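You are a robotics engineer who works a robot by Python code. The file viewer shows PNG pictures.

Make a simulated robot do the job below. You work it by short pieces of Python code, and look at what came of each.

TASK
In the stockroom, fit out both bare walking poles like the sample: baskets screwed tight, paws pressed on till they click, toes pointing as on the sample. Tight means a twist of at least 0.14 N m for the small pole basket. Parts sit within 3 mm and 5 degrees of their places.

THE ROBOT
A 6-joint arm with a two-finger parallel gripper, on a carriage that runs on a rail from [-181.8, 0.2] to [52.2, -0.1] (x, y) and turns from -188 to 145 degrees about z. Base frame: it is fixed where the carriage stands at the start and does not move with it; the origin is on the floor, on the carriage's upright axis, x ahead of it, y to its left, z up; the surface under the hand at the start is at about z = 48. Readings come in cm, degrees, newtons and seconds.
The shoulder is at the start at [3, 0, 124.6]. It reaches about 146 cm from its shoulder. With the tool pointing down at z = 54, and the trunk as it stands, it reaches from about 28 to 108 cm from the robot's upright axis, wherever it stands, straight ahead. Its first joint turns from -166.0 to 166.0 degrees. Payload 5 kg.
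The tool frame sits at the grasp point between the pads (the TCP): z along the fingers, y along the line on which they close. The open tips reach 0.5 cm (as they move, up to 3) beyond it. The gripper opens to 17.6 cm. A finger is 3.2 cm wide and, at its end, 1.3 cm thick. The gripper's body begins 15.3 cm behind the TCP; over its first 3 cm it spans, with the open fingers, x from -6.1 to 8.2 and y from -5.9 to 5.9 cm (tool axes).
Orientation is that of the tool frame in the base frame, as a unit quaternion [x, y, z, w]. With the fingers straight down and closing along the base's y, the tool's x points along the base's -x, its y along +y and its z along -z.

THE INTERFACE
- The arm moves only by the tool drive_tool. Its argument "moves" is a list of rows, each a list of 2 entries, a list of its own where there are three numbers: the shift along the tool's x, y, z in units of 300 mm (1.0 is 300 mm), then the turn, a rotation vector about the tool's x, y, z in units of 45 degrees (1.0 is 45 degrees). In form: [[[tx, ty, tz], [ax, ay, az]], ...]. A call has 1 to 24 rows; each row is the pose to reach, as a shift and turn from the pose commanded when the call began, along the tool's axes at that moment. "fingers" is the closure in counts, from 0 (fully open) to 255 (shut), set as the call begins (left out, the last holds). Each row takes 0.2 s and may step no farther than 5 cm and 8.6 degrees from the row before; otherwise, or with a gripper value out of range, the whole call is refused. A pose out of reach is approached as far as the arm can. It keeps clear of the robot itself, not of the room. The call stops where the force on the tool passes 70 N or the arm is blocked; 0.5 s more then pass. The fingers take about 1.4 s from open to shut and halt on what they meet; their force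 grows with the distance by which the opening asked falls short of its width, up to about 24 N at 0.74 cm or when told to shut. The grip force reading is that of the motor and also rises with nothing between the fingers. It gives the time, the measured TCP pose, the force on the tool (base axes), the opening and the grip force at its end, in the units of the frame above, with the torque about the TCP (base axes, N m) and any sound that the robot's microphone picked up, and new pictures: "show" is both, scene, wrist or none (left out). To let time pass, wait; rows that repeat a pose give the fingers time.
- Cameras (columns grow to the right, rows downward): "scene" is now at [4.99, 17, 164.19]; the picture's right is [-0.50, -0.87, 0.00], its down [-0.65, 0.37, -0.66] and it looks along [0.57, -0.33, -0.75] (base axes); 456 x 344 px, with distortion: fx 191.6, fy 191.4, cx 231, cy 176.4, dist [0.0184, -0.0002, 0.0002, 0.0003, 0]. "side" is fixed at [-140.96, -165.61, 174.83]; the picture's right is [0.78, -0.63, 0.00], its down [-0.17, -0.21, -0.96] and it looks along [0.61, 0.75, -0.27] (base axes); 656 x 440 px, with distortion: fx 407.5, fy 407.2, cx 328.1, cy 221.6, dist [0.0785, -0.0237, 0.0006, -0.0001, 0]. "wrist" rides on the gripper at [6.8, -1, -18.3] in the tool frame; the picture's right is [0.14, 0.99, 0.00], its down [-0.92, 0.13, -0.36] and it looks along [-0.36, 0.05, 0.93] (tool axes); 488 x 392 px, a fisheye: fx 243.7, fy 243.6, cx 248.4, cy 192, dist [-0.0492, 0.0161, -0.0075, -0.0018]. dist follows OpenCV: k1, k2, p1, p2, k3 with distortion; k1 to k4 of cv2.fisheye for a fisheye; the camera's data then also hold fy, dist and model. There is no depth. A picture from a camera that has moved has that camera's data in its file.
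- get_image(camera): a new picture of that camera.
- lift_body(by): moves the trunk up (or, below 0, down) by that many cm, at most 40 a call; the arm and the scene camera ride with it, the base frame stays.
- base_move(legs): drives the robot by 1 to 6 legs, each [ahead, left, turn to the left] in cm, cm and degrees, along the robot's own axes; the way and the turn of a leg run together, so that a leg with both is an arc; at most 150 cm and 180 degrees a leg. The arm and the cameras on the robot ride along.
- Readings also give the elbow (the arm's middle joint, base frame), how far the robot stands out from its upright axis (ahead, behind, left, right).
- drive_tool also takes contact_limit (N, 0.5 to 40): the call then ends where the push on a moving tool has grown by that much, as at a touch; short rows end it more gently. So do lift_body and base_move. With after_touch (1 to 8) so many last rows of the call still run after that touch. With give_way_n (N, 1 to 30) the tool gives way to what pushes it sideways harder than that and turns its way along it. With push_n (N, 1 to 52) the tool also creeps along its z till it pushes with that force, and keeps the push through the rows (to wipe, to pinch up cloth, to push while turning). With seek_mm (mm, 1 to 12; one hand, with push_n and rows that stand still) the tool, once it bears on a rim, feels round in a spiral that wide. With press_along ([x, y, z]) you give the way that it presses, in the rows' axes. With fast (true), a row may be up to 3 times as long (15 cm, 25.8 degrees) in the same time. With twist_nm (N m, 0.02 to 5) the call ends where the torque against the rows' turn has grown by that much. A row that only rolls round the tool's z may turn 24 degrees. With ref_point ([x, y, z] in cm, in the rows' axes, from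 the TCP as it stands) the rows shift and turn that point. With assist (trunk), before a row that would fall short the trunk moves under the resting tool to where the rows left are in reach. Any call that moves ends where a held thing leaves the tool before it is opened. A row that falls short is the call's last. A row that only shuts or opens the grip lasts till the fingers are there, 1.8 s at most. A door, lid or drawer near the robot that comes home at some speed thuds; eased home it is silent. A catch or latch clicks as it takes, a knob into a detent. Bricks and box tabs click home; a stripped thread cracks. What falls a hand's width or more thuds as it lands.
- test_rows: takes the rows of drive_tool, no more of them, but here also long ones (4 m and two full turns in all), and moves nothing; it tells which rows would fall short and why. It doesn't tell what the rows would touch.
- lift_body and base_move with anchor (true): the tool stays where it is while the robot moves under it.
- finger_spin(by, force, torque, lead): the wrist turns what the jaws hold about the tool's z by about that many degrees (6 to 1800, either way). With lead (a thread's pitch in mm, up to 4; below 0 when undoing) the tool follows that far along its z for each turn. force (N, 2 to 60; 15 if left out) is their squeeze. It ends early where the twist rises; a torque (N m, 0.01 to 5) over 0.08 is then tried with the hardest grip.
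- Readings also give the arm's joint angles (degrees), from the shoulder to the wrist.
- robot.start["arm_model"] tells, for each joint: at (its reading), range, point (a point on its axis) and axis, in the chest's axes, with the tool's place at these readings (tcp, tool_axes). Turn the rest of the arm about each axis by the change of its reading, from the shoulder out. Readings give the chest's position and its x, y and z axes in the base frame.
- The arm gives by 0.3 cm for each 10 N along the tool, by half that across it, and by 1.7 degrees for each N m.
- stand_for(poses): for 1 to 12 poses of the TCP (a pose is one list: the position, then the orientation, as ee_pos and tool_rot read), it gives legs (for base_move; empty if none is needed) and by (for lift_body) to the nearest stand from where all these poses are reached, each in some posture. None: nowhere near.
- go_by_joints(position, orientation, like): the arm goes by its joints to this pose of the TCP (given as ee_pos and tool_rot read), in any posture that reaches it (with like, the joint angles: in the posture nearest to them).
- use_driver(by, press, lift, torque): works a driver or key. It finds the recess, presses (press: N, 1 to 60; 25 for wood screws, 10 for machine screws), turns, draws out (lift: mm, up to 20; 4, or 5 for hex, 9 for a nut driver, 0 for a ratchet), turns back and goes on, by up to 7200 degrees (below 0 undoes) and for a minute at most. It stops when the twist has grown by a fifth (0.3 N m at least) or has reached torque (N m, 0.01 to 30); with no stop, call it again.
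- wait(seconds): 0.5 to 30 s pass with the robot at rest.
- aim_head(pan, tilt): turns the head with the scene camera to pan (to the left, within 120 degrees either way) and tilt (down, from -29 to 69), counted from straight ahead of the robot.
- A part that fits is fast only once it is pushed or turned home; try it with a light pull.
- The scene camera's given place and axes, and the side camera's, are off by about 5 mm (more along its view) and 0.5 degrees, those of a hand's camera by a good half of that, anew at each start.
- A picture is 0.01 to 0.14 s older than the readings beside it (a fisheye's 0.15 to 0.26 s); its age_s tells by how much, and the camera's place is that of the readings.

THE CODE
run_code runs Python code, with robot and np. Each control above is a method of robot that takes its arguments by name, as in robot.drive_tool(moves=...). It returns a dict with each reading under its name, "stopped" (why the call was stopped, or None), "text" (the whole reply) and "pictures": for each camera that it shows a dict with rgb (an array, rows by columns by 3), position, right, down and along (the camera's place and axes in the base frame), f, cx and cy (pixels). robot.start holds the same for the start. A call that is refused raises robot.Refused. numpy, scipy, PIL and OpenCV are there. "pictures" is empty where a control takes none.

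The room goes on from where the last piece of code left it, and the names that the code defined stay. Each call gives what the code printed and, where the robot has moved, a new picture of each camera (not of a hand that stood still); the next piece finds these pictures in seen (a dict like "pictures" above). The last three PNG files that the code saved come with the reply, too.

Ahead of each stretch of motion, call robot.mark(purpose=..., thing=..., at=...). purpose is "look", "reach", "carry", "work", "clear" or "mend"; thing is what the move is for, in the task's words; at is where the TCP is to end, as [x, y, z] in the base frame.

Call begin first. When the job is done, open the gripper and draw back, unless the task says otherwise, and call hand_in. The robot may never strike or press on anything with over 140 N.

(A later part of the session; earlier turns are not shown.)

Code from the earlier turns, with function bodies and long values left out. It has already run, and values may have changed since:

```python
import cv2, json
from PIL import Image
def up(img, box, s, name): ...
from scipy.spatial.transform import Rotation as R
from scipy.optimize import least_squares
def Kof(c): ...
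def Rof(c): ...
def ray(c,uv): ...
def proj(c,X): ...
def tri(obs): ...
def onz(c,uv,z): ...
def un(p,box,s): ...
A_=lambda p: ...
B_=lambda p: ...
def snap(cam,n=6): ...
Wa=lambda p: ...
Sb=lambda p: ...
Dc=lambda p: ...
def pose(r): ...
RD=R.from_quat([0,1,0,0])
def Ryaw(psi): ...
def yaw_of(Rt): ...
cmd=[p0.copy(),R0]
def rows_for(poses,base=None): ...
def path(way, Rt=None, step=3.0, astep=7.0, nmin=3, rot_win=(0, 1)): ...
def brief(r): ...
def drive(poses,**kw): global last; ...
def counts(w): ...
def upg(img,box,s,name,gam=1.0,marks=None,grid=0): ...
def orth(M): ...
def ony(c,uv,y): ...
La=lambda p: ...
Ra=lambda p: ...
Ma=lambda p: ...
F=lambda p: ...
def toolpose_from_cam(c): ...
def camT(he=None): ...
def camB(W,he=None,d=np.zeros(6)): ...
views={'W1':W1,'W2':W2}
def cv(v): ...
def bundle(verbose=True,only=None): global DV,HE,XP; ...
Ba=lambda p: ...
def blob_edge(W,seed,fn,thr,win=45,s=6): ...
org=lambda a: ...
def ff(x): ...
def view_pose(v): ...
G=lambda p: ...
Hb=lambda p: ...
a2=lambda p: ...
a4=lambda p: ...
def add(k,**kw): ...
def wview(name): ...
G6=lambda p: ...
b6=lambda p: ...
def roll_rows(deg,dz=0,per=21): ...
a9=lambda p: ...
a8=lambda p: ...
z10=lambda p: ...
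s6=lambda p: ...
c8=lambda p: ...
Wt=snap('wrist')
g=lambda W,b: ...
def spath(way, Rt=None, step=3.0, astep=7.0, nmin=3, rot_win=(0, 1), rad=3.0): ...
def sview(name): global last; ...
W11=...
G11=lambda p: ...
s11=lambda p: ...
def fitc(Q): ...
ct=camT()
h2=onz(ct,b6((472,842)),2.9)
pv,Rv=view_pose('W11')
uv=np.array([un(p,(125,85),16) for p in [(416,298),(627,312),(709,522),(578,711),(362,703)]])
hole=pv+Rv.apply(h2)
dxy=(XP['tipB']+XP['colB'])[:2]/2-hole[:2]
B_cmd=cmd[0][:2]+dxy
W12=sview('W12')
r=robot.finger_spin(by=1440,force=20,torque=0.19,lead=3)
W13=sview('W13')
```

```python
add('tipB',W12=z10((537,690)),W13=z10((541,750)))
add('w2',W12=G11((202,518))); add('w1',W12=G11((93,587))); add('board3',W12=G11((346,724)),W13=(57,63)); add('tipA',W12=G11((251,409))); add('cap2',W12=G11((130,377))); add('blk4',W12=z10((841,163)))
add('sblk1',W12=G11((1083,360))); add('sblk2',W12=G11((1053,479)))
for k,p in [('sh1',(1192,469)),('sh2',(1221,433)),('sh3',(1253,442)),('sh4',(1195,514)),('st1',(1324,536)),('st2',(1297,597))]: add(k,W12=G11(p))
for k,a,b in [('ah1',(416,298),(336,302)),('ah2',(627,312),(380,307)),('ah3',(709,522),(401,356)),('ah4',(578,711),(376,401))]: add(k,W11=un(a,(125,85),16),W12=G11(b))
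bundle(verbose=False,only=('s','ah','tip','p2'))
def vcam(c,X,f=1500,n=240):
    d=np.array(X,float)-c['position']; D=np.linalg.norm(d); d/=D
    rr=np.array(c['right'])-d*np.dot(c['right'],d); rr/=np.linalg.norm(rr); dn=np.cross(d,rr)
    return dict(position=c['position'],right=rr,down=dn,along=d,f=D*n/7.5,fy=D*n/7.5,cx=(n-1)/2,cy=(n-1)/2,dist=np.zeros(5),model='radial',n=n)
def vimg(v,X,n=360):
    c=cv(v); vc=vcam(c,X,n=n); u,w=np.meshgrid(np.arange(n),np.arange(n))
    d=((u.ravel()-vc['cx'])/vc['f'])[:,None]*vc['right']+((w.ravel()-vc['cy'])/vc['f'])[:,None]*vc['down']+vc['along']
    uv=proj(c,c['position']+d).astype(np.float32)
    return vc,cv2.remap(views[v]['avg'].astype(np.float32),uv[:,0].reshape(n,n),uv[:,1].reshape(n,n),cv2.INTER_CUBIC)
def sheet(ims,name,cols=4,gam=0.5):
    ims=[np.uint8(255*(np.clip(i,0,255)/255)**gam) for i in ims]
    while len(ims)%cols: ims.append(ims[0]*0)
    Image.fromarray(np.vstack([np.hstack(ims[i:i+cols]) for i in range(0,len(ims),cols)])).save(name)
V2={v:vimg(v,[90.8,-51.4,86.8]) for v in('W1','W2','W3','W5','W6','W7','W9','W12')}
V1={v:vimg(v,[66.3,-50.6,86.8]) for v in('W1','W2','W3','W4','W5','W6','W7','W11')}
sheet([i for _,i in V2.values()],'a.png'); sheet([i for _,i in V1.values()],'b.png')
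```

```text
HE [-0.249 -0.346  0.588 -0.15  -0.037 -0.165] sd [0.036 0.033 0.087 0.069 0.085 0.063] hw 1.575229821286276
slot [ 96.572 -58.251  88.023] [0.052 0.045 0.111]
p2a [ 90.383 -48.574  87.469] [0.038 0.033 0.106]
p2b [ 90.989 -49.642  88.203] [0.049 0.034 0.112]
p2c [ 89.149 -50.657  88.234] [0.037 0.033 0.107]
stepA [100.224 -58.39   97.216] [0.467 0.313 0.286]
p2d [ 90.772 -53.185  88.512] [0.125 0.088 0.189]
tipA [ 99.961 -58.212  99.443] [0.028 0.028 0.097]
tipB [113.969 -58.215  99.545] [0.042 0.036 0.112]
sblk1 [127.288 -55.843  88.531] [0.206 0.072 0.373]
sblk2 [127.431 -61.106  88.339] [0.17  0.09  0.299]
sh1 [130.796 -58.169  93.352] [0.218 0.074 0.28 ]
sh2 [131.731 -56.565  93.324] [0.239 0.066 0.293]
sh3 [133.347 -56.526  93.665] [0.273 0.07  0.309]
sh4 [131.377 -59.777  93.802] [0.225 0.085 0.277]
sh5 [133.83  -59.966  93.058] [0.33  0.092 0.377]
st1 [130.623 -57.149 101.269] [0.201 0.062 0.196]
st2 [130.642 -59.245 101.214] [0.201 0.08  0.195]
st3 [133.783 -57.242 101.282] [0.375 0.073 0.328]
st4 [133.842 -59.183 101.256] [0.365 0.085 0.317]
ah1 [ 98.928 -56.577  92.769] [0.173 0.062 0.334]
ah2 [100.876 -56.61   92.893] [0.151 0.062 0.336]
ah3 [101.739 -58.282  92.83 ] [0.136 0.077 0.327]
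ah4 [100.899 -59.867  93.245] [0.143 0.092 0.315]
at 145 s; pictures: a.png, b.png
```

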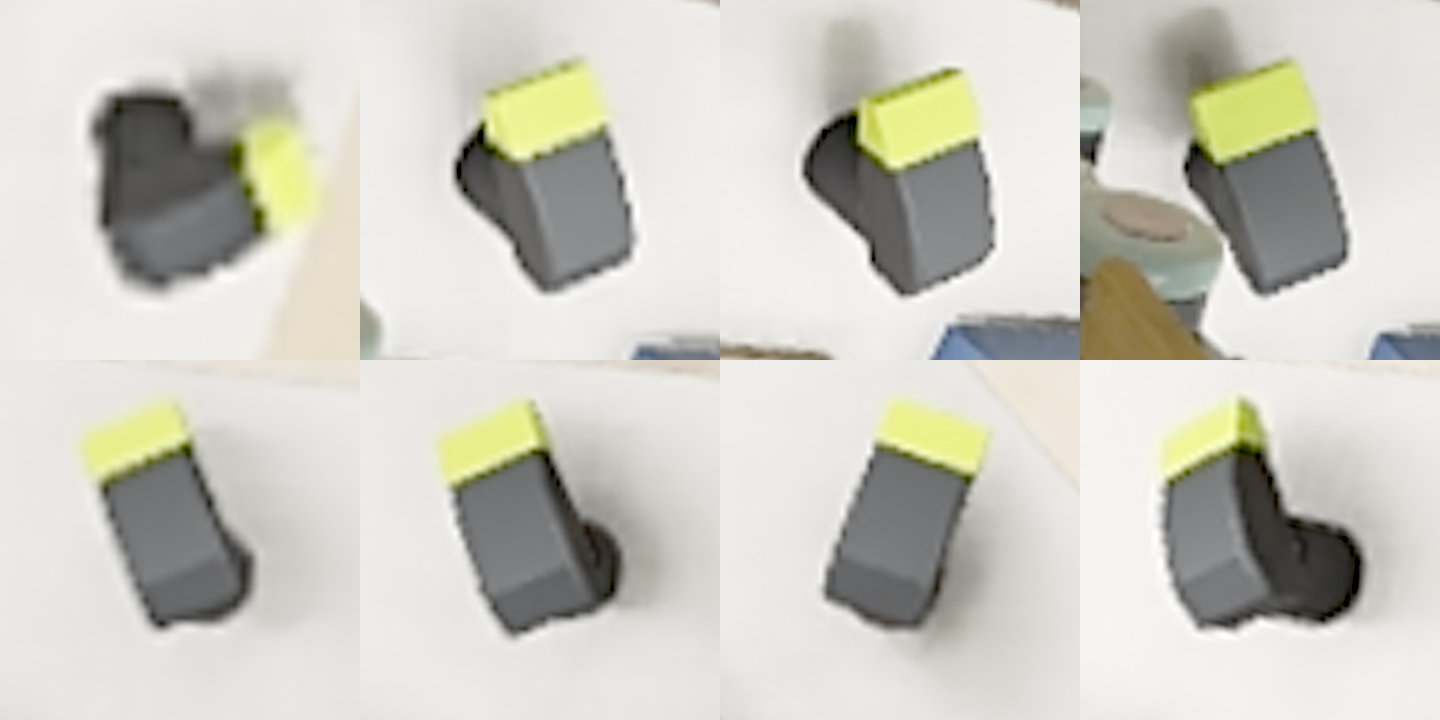

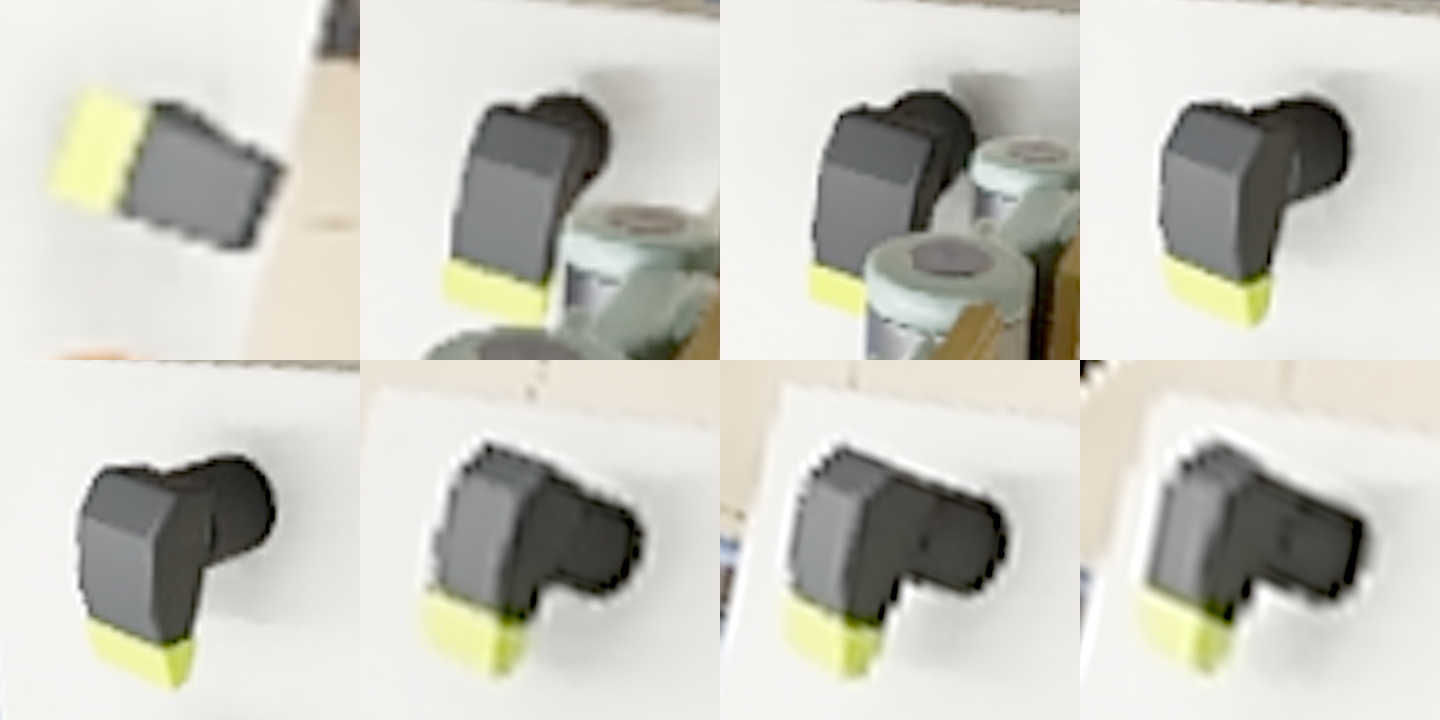

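```python
from scipy.spatial import ConvexHull
def outline(im,excl=None,thr=0.58,seed=None):
    b=im[...,2]; bg=np.percentile(b,75)
    yel=(im[...,1]-im[...,2])
    m=((b<thr*bg)|(yel>0.5*yel.max())).astype(np.uint8)
    if excl is not None: m[excl]=0
    cs,_=cv2.findContours(m,cv2.RETR_EXTERNAL,cv2.CHAIN_APPROX_NONE); n=im.shape[0]
    sp=seed or (n/2,n/2)
    k=max(cs,key=lambda k:cv2.pointPolygonTest(k,sp,True)).reshape(-1,2)[::6]
    if excl is not None:
        e=cv2.dilate(excl.astype(np.uint8),np.ones((7,7))); k=k[e[k[:,1],k[:,0]]==0]
    return k.astype(float)
def youtline(im):
    yel=(im[...,1]-im[...,2]); m=((yel>0.5*yel.max())&(im[...,1]>0.95*im[...,0])).astype(np.uint8)
    cs,_=cv2.findContours(m,cv2.RETR_EXTERNAL,cv2.CHAIN_APPROX_NONE)
    return max(cs,key=cv2.contourArea).reshape(-1,2)[::6].astype(float)
def pp(vc,X):
    q=(X-vc['position'])@Rof(vc).T; return q[:,:2]/q[:,2:]*vc['f']+vc['cx']
def sdh(P2,Q):
    e=ConvexHull(P2).equations; return (Q@e[:,:2].T+e[:,2]).max(1)
th=np.linspace(0,2*np.pi,32,endpoint=False)
SH0=np.array([1.15,2.2,1.05, -1.0,2.2,-1.3,3.3,-0.6,3.9,1.0,3.9,2.2,3.5,2.2,2.3,3.4,2.8,3.3,2.4])
def parts(sh):
    rc,hc,w=sh[:3]; pr=sh[3:].reshape(-1,2)
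    cyl=np.array([[rc*np.cos(t),rc*np.sin(t),h] for h in(0,hc) for t in th])
    ex=lambda P:np.array([[u,s*w,h] for u,h in P for s in(-1,1)])
    return cyl,ex(pr[:6]),ex(pr[4:])
def place(Pn,ps): return R.from_euler('z',ps[3],degrees=True).apply(Pn)+ps[:3]
def ex_(x0,y0,x1,y1):
    m=np.zeros((360,360),bool); m[y0:y1,x0:x1]=True; return m
data=[]
for v in('W1','W2','W3','W6','W7','W9','W12'):
    e={'W1':ex_(190,0,360,118),'W3':ex_(0,0,190,108)}.get(v); data.append((1,V2[v][0],outline(V2[v][1],e),youtline(V2[v][1]),V2[v][1]))
for v in('W1','W4','W5','W6','W7','W11'):
    data.append((0,V1[v][0],outline(V1[v][1]),youtline(V1[v][1]),V1[v][1]))
def fr(x):
    sh=x[7:]; pa=parts(sh); pss=[np.r_[x[0:2],x[6],x[2]],np.r_[x[3:5],x[6],x[5]]]; res=[(sh-SH0)/0.15]
    for i,vc,k,ky,_ in data:
        pj=[pp(vc,place(a,pss[i])) for a in pa]
        res.append(np.min([sdh(pj[0],k),sdh(np.vstack(pj[1:]),k)],0)/3); res.append(sdh(pj[2],ky)/3)
    return np.concatenate(res)
s=least_squares(fr,np.r_[66.3,-49.8,-92,91.3,-52,119,84.7,SH0],loss='soft_l1',diff_step=None,x_scale=np.r_[1,1,20,1,1,20,1,np.ones(len(SH0))])
print(s.x[:7],s.x[7:10],s.x[10:].reshape(-1,2),np.std(s.fun)); SH=s.x[7:].copy(); PAW=[np.r_[s.x[0:2],s.x[6],s.x[2]],np.r_[s.x[3:5],s.x[6],s.x[5]]]
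def draw(im,vc,Ps,k=None):
    im=np.ascontiguousarray(np.clip(im,0,255).astype(np.uint8))
    for a in Ps:
        q=pp(vc,a); cv2.polylines(im,[np.int32(np.round(q[ConvexHull(q).vertices]))],True,(255,0,0),1)
    if k is not None:
        for q in k: cv2.circle(im,(int(q[0]),int(q[1])),1,(0,0,255),-1)
    return im
sheet([draw(im,vc,[place(a,PAW[i]) for a in parts(SH)],k) for i,vc,k,ky,im in data[:12]],'a.png')
```

```text
[ 66.201 -50.3   -99.315  91.105 -51.819 122.026  84.657] [1.168 2.187 1.055] [[-1.15   2.406]
 [-1.212  3.622]
 [-0.399  4.006]
 [ 0.949  3.873]
 [ 2.055  3.501]
 [ 2.548  2.432]
 [ 3.152  3.061]
 [ 3.186  2.704]] 1.8046524581106138
at 145 s; pictures: a.png
```

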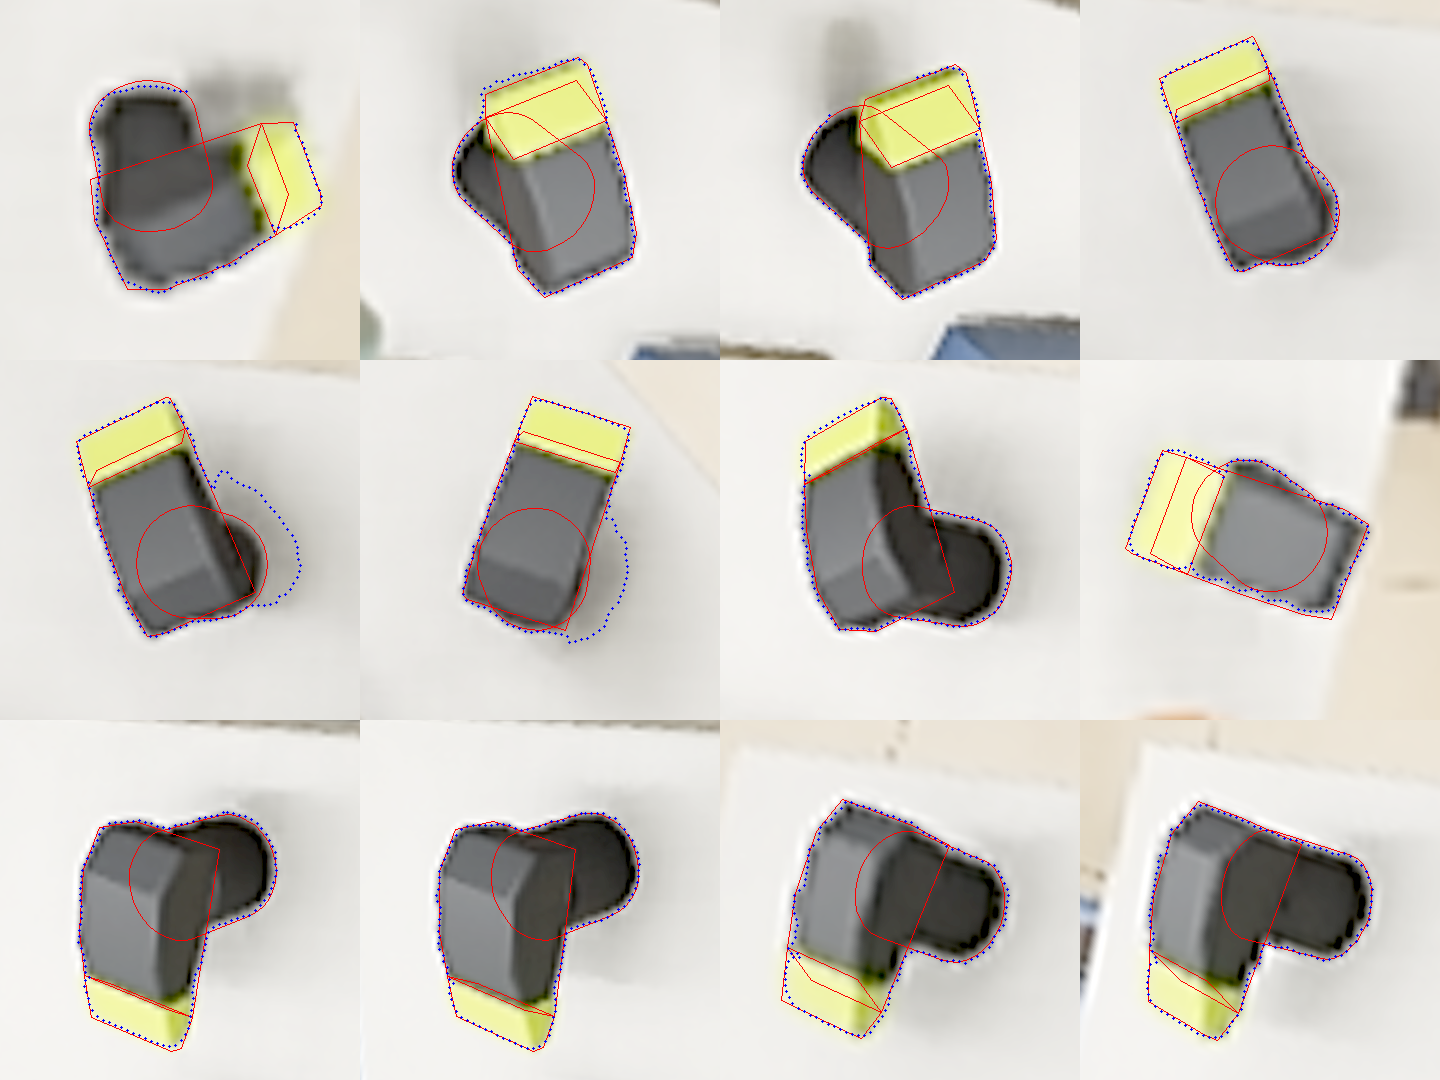

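```python
data=[]
for v in('W1','W2','W3','W6','W7','W9','W12'):
    e={'W1':ex_(190,0,360,118),'W3':ex_(0,0,190,108)}.get(v); data.append((1,V2[v][0],outline(V2[v][1],e,thr=0.33 if v=='W9' else 0.42),youtline(V2[v][1]),V2[v][1]))
for v in('W1','W4','W5','W6','W7','W11'):
    data.append((0,V1[v][0],outline(V1[v][1],thr=0.42),youtline(V1[v][1]),V1[v][1]))
s=least_squares(fr,s.x,loss='cauchy',x_scale=np.r_[1,1,20,1,1,20,1,np.ones(len(SH0))])
print(s.x[:7],s.x[7:10],s.x[10:].reshape(-1,2).T,np.std(s.fun)); SH=s.x[7:].copy(); PAW=[np.r_[s.x[0:2],s.x[6],s.x[2]],np.r_[s.x[3:5],s.x[6],s.x[5]]]
PA=parts(SH)
def pres(Ps,vc,k,ky):
    pj=[pp(vc,a) for a in Ps]; o=[]
    if k is not None and len(k): o.append(np.min([sdh(pj[0],k),sdh(np.vstack(pj[1:]),k)],0)/3)
    if ky is not None and len(ky): o.append(sdh(pj[2],ky)/3)
    return np.concatenate(o)
def fitpaw(ds,x0,zfix=None):
    def f(x):
        Ps=[place(a,x) for a in PA]; return np.concatenate([pres(Ps,vc,k,ky) for vc,k,ky,_ in ds]+([[(x[2]-zfix)/0.002]] if zfix else []))
    s=least_squares(f,x0,loss='soft_l1',x_scale=[1,1,1,20]); s=least_squares(f,s.x,loss='cauchy',x_scale=[1,1,1,20]); return s.x
VS={v:vimg(v,[132.3,-58.2,100]) for v in('W6','W11','W12')}
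ds=[(vc,outline(im,ex_(230,0,360,360) if v=='W12' else None,thr=0.33) if v!='W6' else None,youtline(im),im) for v,(vc,im) in VS.items()]
SAM=fitpaw(ds,[132.7,-58.2,97.7,180]); print('sample',SAM)
sheet([draw(im,vc,[place(a,SAM) for a in PA],k) for vc,k,ky,im in ds],'a.png',cols=3)
```

```text
[ 66.214 -50.295 -99.322  91.092 -51.83  121.804  84.679] [1.119 2.187 1.024] [[-1.125 -1.161 -0.479  0.759  2.061  2.6    3.142  3.196]
 [ 2.443  3.602  3.935  3.828  3.503  2.41   3.085  2.716]] 2.4659256417790636
sample [132.605 -58.21   97.687 179.106]
at 145 s; pictures: a.png
```

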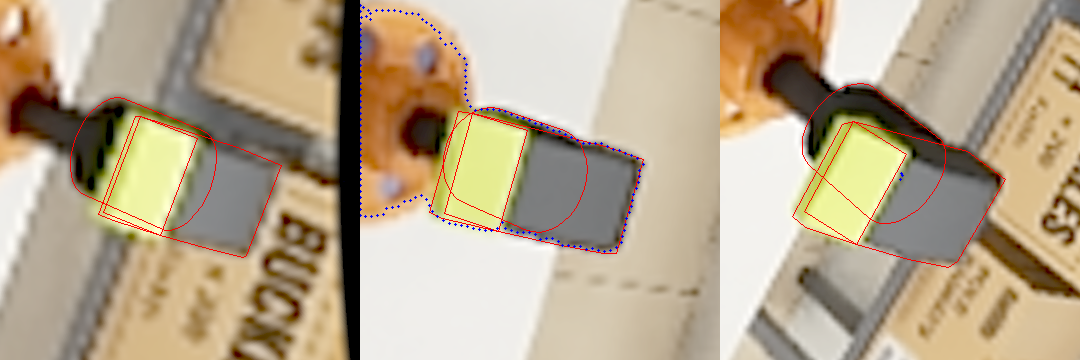

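```python
pv,Rv=view_pose('W13'); print(pv,Rv.apply([0,0,1]),yaw_of(Rv))
cmd[0]=np.array([114.05,-58.2,96.75]); cmd[1]=R.from_rotvec([0.004,-0.004,0])*Ryaw(-18.6); print(cmd[1].apply([0,0,1]))
tg=[91.13,-51.85,93.2]
ps=spath([[114.05,-58.2,105.5],[91.13,-51.85,104.5],tg],Ryaw(PAW[1][3]-180),rot_win=(0.15,0.8),rad=[3.2,5])
print(np.array([q for q,_ in ps])); print(robot.test_rows(moves=rows_for(ps))['text'])
robot.mark(purpose="reach",thing="paw",at=tg)
r=drive(ps)
W14=sview('W14')
vc,im=vimg('W14',[90.8,-51.4,86.8])
sheet([im,draw(im,vc,[place(a,PAW[1]) for a in PA])],'a.png',cols=2)
upg(W14['avg'],(200,120,310,220),10,'b.png',0.6)
```

```text
[114.014 -58.183  96.719] [ 0.004  0.003 -1.   ] -18.76010070613074
[ 0.004  0.004 -1.   ]
[[114.05  -58.2    97.326]
 [114.05  -58.2    98.477]
 [114.05  -58.2   100.204]
 [114.044 -58.198 102.507]
 [112.508 -57.773 104.716]
 [109.802 -57.023 105.264]
 [107.03  -56.255 105.194]
 [104.258 -55.487 105.073]
 [101.486 -54.719 104.952]
 [ 98.714 -53.951 104.831]
 [ 95.943 -53.183 104.71 ]
 [ 93.29  -52.448 103.976]
 [ 91.577 -51.974 101.784]
 [ 91.132 -51.85   98.957]
 [ 91.13  -51.85   96.654]
 [ 91.13  -51.85   94.927]
 [ 91.13  -51.85   93.776]
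 [ 91.13  -51.85   93.2  ]]
every row is in reach
t 148.7 pos [ 91.24 -51.88  93.16] yaw -58.3 zax [ 0.004  0.003 -1.   ] F [0.2, -0.2, -0.4] T [0.01, 0.04, 0.03] w 3.82 g 0.1 j7 2.6 stopped None
   > joints allow a turn about the tool's z of: [170.0, -170.0]
rest [91.22, -51.86, 93.21] [0.14, 0.07, 0.14]
W14 cam-derived tcp [ 91.069 -51.908  92.997] z [ 0.004  0.002 -1.   ] yaw -58.37
at 149 s; pictures: scene, wrist, side, a.png, b.png
```

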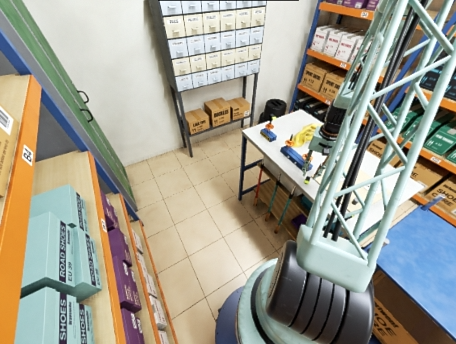

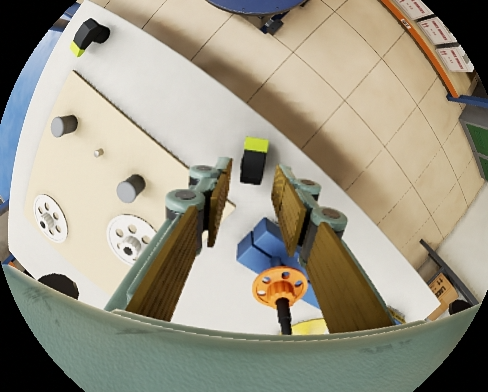

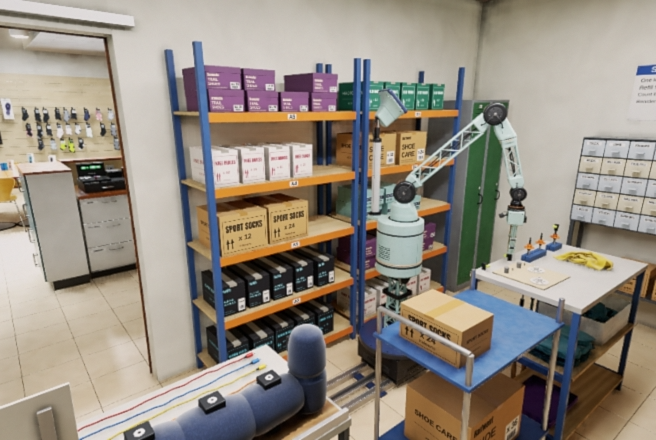

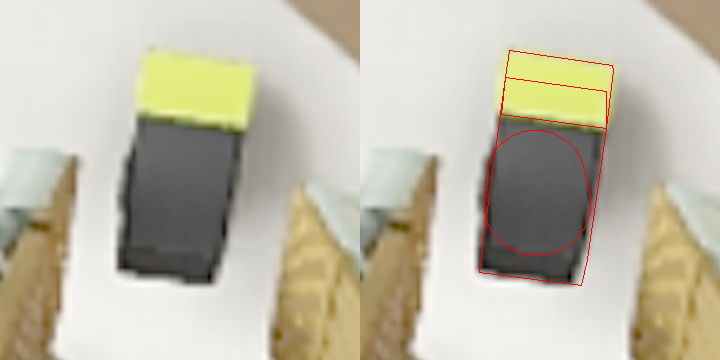

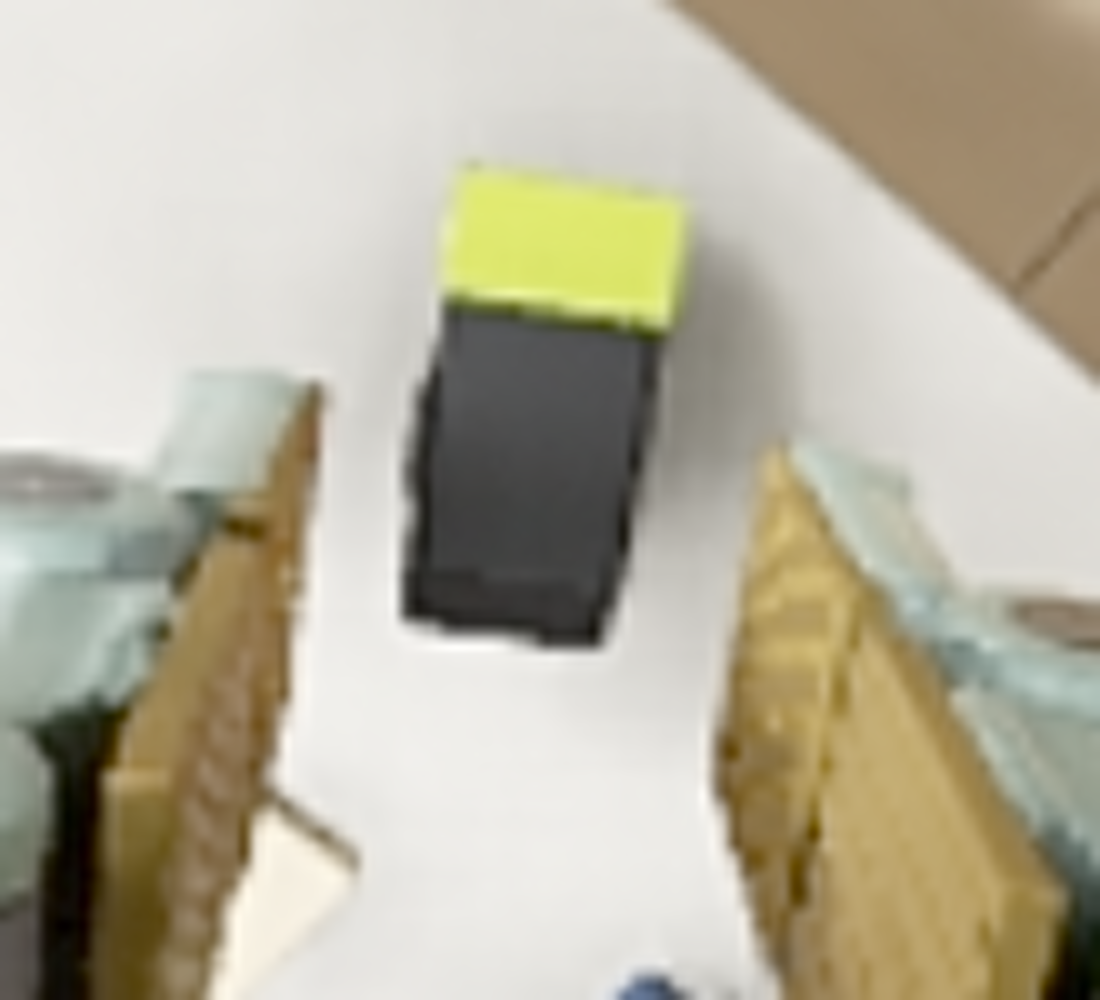

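```python
ds=[(vc,outline(im,thr=0.36),youtline(im),im)]
x=fitpaw(ds,PAW[1],zfix=PAW[1][2]); pv,Rv=view_pose('W14'); print(x)
d=x[:3]+[0,0,3]-pv; print('in tool',Rv.inv().apply(d),'dyaw',x[3]-180-yaw_of(Rv))
tg=cmd[0]+[d[0],d[1],0]; tg[2]=90.1; print(tg)
cmd[1]=R.from_rotvec([0.002,-0.003,0])*cmd[1]
psi=(x[3]+PAW[1][3])/2-180
robot.mark(purpose="reach",thing="paw",at=list(tg))
r=drive(path([tg],Ryaw(psi),step=1.0),show='wrist')
a=r['pictures']['wrist']['rgb'][168:186,247:259].astype(float); print('dark',a.mean())
if a.mean()<60:
    r=drive([(cmd[0],cmd[1])],fingers=255)
W15=sview('W15')
vc,im=vimg('W15',[90.8,-51.4,86.8])
sheet([im,draw(im,vc,[place(a,PAW[1]) for a in PA])],'a.png',cols=2)
```

```text
[ 91.032 -51.848  84.679 120.747]
in tool [ 0.073 -0.021  5.319] dyaw -0.886466303979816
[ 91.093 -51.79   90.1  ]
t 150.6 pos [ 91.22 -51.77  90.07] yaw -58.7 zax [ 0.005  0.004 -1.   ] F [0.3, 0.8, -0.2] T [-0.04, 0.0, 0.01] w 3.82 g 0.1 j7 2.8 stopped None
   > joints allow a turn about the tool's z of: [170.0, -180.0]
dark 25.08641975308642
t 151.3 pos [ 91.19 -51.79  90.05] yaw -58.9 zax [ 0.004  0.002 -1.   ] F [0.0, -0.2, -0.8] T [-0.02, -0.01, 0.0] w 2.12 g 24.3 j7 3.8 stopped None
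   > mean force: [0.15, 0.32, -0.25]
   > joints allow a turn about the tool's z of: [170.0, -180.0]
rest [91.19, -51.79, 90.05] [0.1, -0.05, 0.02]
W15 cam-derived tcp [ 91.028 -51.889  90.106] z [-0.  0. -1.] yaw -59.00
at 152 s; pictures: scene, wrist, side, a.png
```

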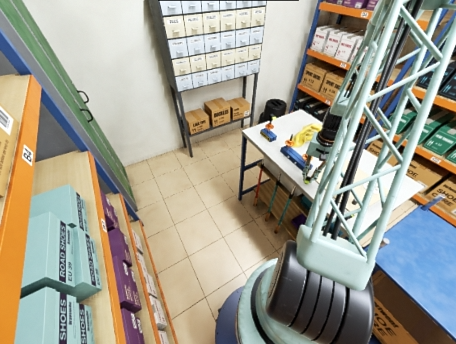

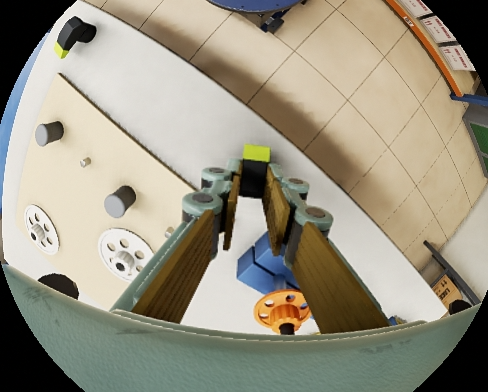

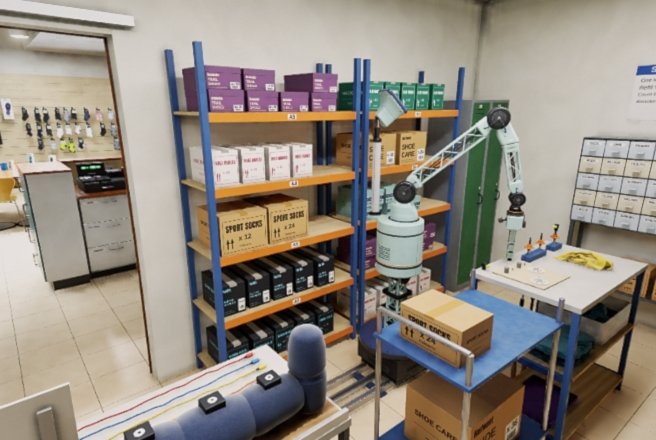

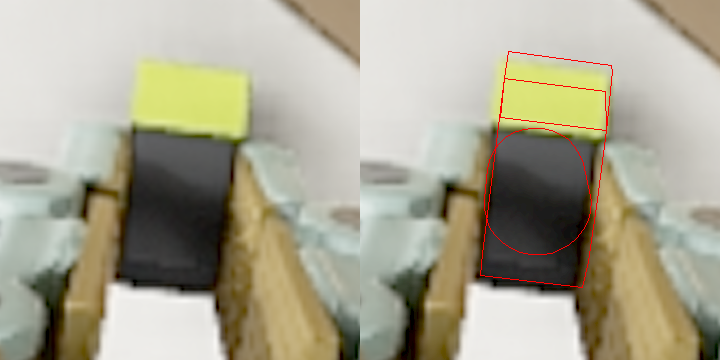

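```python
tg=[109.8,-58.2,106.4]
ps=spath([[91.2,-51.8,107],tg],Ryaw(-0.3),rot_win=(0.12,0.95),rad=6,step=3.2)
print(np.array([q for q,_ in ps])); print(robot.test_rows(moves=rows_for(ps))['text'])
robot.mark(purpose="carry",thing="paw",at=tg)
r=drive(ps)
W16=sview('W16')
def camW0():
    c=camT(); c['position']=RD.apply(c['position'])
    for k in('right','down','along'): c[k]=RD.apply(c[k])
    return c
def vimgc(c,img,X,n=360):
    vc=vcam(c,X,n=n); u,w=np.meshgrid(np.arange(n),np.arange(n))
    d=((u.ravel()-vc['cx'])/vc['f'])[:,None]*vc['right']+((w.ravel()-vc['cy'])/vc['f'])[:,None]*vc['down']+vc['along']
    uv=proj(c,c['position']+d).astype(np.float32)
    return vc,cv2.remap(img.astype(np.float32),uv[:,0].reshape(n,n),uv[:,1].reshape(n,n),cv2.INTER_CUBIC)
def inhand(W,z0):
    vc,im=vimgc(camW0(),W['avg'],[-0.3,0,-2.3]); x=fitpaw([(vc,None,youtline(im),im)],[0,0,z0,180],zfix=z0)
    print('paw in hand (yaw-0 world axes)',x); return x,[im,draw(im,vc,[place(a,x) for a in PA])]
x15,i15=inhand(W15,-5.39); x16,i16=inhand(W16,-5.39)
sheet(i15+i16,'a.png')
upg(W16['avg'],(200,130,310,240),10,'b.png',0.6,marks=proj(cv('W16'),XP['tipB']))
upg(W16['avg'],(0,0,488,392),2.5,'c.png',0.8)
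```

```text
[[ 91.098 -51.79   90.865]
 [ 91.108 -51.791  92.395]
 [ 91.122 -51.793  94.69 ]
 [ 91.141 -51.794  97.751]
 [ 91.161 -51.796 100.811]
 [ 91.839 -52.025 103.744]
 [ 94.012 -52.77  105.697]
 [ 96.791 -53.724 106.515]
 [ 99.676 -54.717 106.713]
 [102.569 -55.712 106.633]
 [105.461 -56.707 106.54 ]
 [107.631 -57.454 106.47 ]
 [109.077 -57.951 106.423]
 [109.8   -58.2   106.4  ]]
every row is in reach
t 155.1 pos [109.89 -58.28 106.33] yaw -0.5 zax [ 0.002 -0.002 -1.   ] F [0.0, -0.4, -0.7] T [-0.03, -0.01, -0.02] w 2.12 g 23.6 j7 -46.2 stopped None
   > joints allow a turn about the tool's z of: [210.0, -120.0]
rest [109.87, -58.26, 106.34] [-0.44, 0.07, -0.02]
W16 cam-derived tcp [109.583 -58.393 106.286] z [ 0.002 -0.001 -1.   ] yaw -0.51
paw in hand (yaw-0 world axes) [  0.125  -0.017  -5.39  180.958]
paw in hand (yaw-0 world axes) [  0.137  -0.039  -5.39  179.777]
at 156 s; pictures: scene, wrist, side, a.png, b.png, c.png
```

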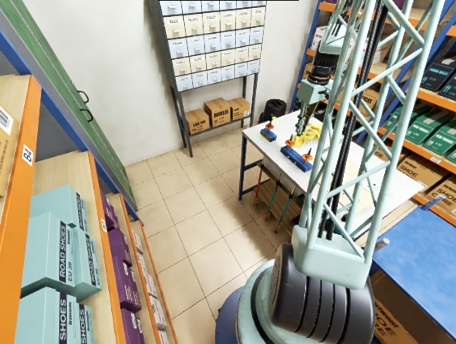

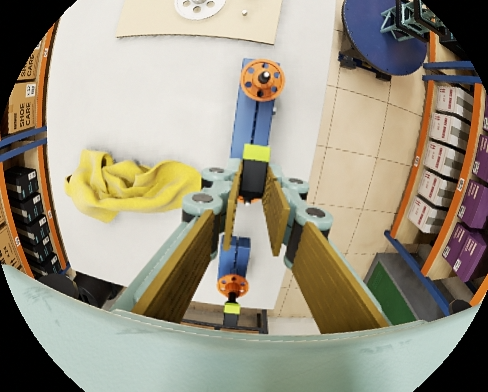

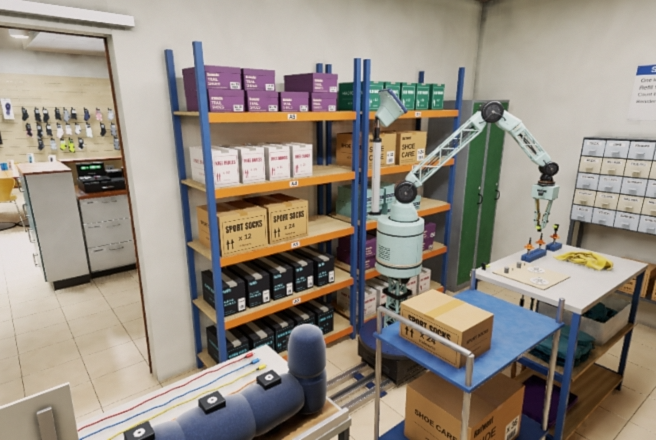

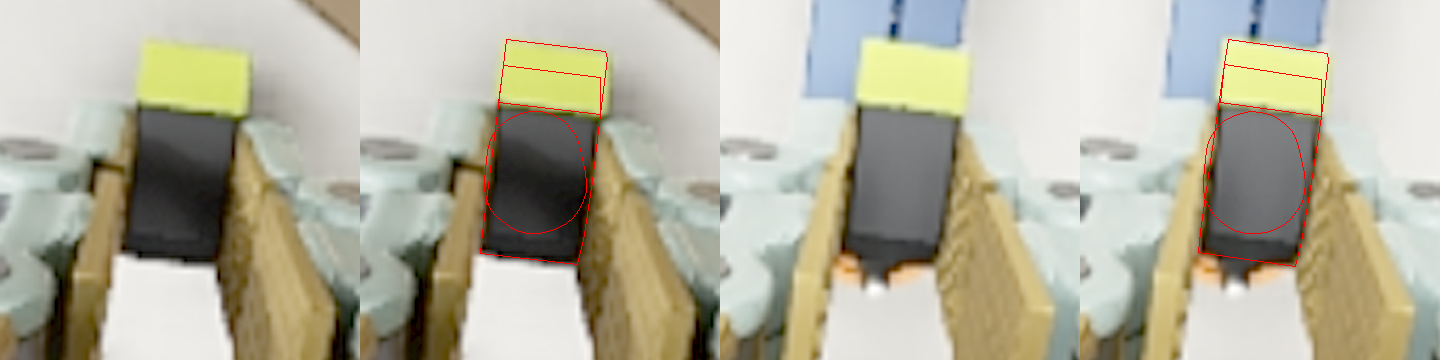

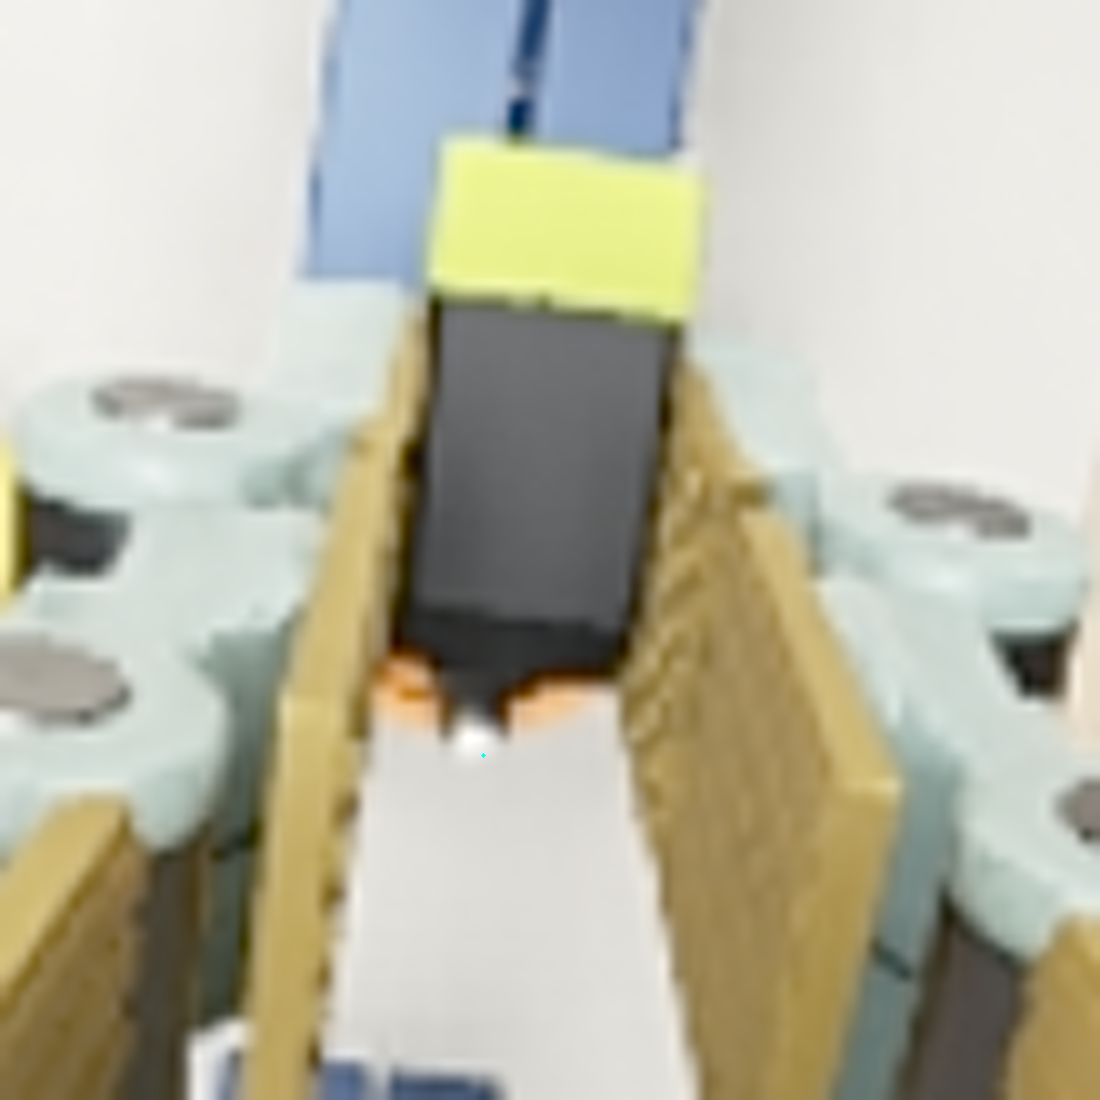

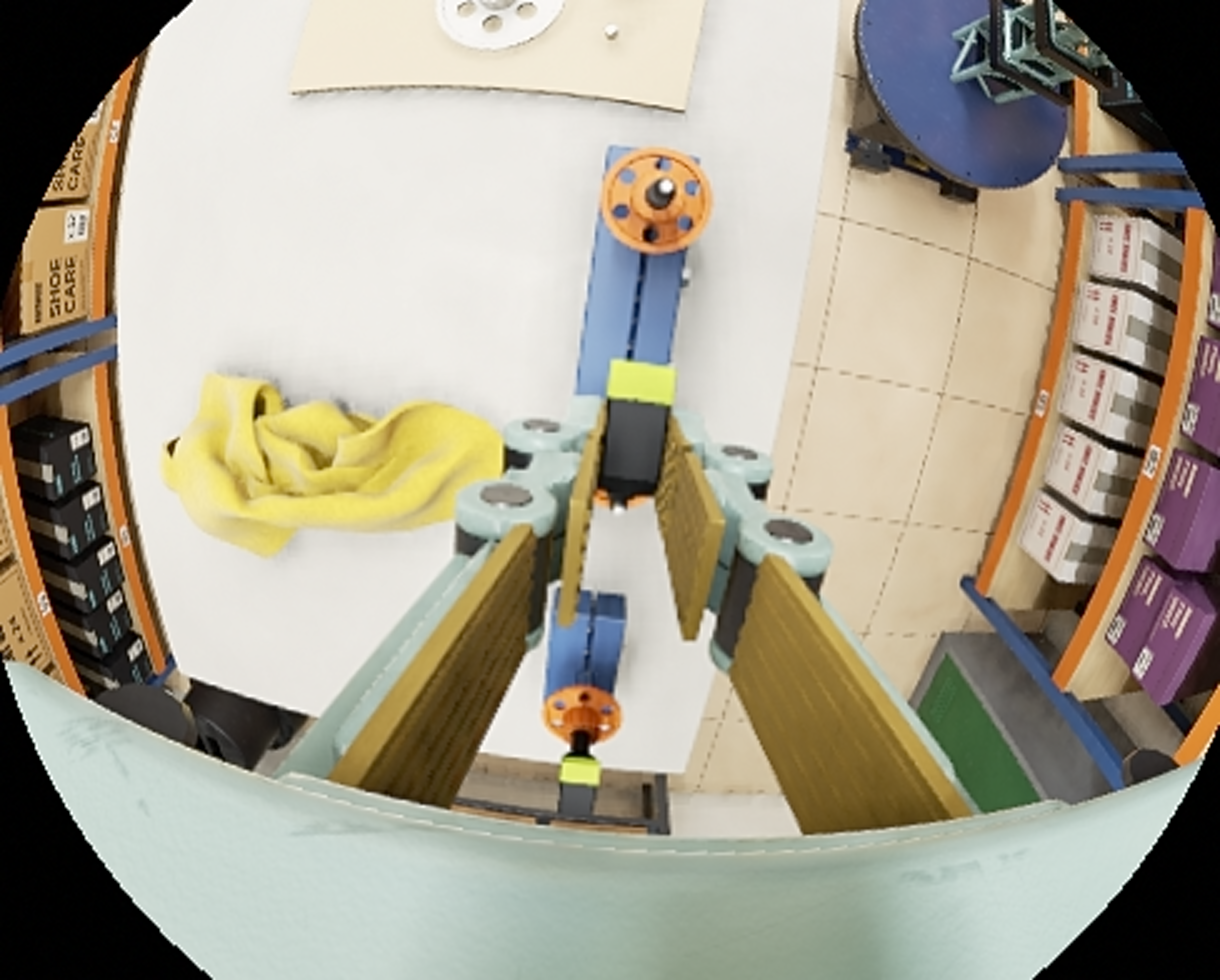

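```python
def bright(W,uv,rad=3):
    x,y=int(round(uv[0])),int(round(uv[1])); a=W['avg'][y-rad:y+rad+1,x-rad:x+rad+1,2]; w=np.clip(a-0.6*a.max(),0,None); yy,xx=np.mgrid[-rad:rad+1,-rad:rad+1]
    return np.array([x+(w*xx).sum()/w.sum(),y+(w*yy).sum()/w.sum()])
ta=bright(W16,F((665,185))); print(ta,F((665,185)))
add('tipA',W16=ta); add('tipB',W16=z10((471,741))); add('boardc',W16=F((686,111))); add('board3',W16=F((290,92))); add('blkc',W16=F((608,146))); add('blkc2',W16=F((700,158)))
bundle(verbose=False,only=('tip',)); pv,Rv=view_pose('W16'); print(pv,Rv.apply([0,0,1]),yaw_of(Rv),DV['W16'])
c=cv('W16'); tB=onz(c,z10((471,741)),99.45); tA=onz(c,ta,99.45); print(tB,tA)
x16,_=inhand(W16,-5.39)
sock=pv+(Rv*RD.inv()).apply(x16[:3]); print('socket',sock,'shift',tB-sock)
vc,im=vimg('W16',[132.3,-58.2,100]); ds=[(vc,None,youtline(im),im)]+[(a,None,youtline(b),b) for a,b in VS.values()]
print(fitpaw(ds,SAM)); sheet([im,draw(im,vc,[place(a,np.r_[SAM[:3],180]) for a in PA])],'a.png',cols=2)
```

```text
[266.159  73.978] [265.7  73.7]
HE [-0.257 -0.338  0.607 -0.149 -0.054 -0.149] sd [0.034 0.032 0.086 0.067 0.078 0.062] hw 1.5730765195099514
tipA [ 99.957 -58.229  99.43 ] [0.027 0.025 0.096]
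tipB [113.968 -58.248  99.507] [0.041 0.033 0.11 ]
[109.635 -58.345 106.296] [ 0.003  0.    -1.   ] -0.4630762047478836 [ 0.051  0.048  0.01   0.045 -0.055  0.048]
[113.939 -58.296  99.45 ] [ 99.942 -58.229  99.45 ]
paw in hand (yaw-0 world axes) [  0.143  -0.02   -5.39  180.027]
socket [109.795 -58.365 100.906] shift [ 4.143  0.069 -1.456]
[132.736 -58.079  97.513 183.314]
at 156 s; pictures: a.png
```

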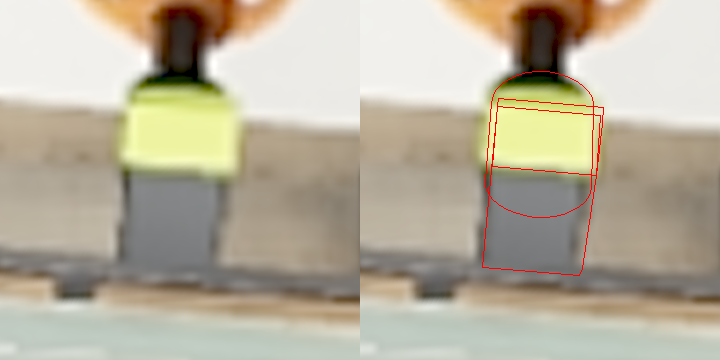

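```python
PB=cmd[0][:2]+(tB-sock)[:2]; print(PB)
cmd[1]=R.from_rotvec([0,-0.002,0])*Ryaw(-0.5)
robot.mark(purpose="carry",thing="paw",at=[*PB,103.3])
r=drive(path([[*PB,106.4],[*PB,105.3]],Ryaw(-0.3),step=1.5))
r=drive(path([[*PB,102.5]],step=0.3),contact_limit=5)
W17=sview('W17')
x17,i17=inhand(W17,-5.39); sheet(i16+i17,'a.png')
D3=snap('side'); upg(D3['avg'],(505,205,575,265),16,'b.png',0.8)
```

```text
[113.943 -58.131]
t 156.8 pos [113.92 -58.04 105.37] yaw -0.5 zax [ 0.004 -0.002 -1.   ] F [-0.1, 1.1, 0.3] T [0.0, -0.03, -0.02] w 2.12 g 23.9 j7 -44.0 stopped None
   > joints allow a turn about the tool's z of: [210.0, -120.0]
t 160.1 pos [113.89 -58.08 102.77] yaw -0.2 zax [ 0.  0. -1.] F [2.0, -1.7, -0.6] T [-0.06, -0.04, 0.05] w 2.12 g 23.6 j7 -43.9 stopped stopped in row 13: the force on the tool changed by as much as was asked; the commanded pose now lies on the row's line, as far along as the tool got
   > joints allow a turn about the tool's z of: [210.0, -120.0]
   > heard: snap
   > stopped in row 13: the force on the tool changed by as much as was asked; the commanded pose now lies on the row's line, as far along as the tool got
rest [113.89, -58.08, 102.77] [2.89, -1.59, -0.39]
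W17 cam-derived tcp [113.826 -58.221 102.645] z [-0.001 -0.001 -1.   ] yaw -0.43
paw in hand (yaw-0 world axes) [  0.154  -0.05   -5.39  179.9  ]
at 161 s; pictures: scene, wrist, side, a.png, b.png
```

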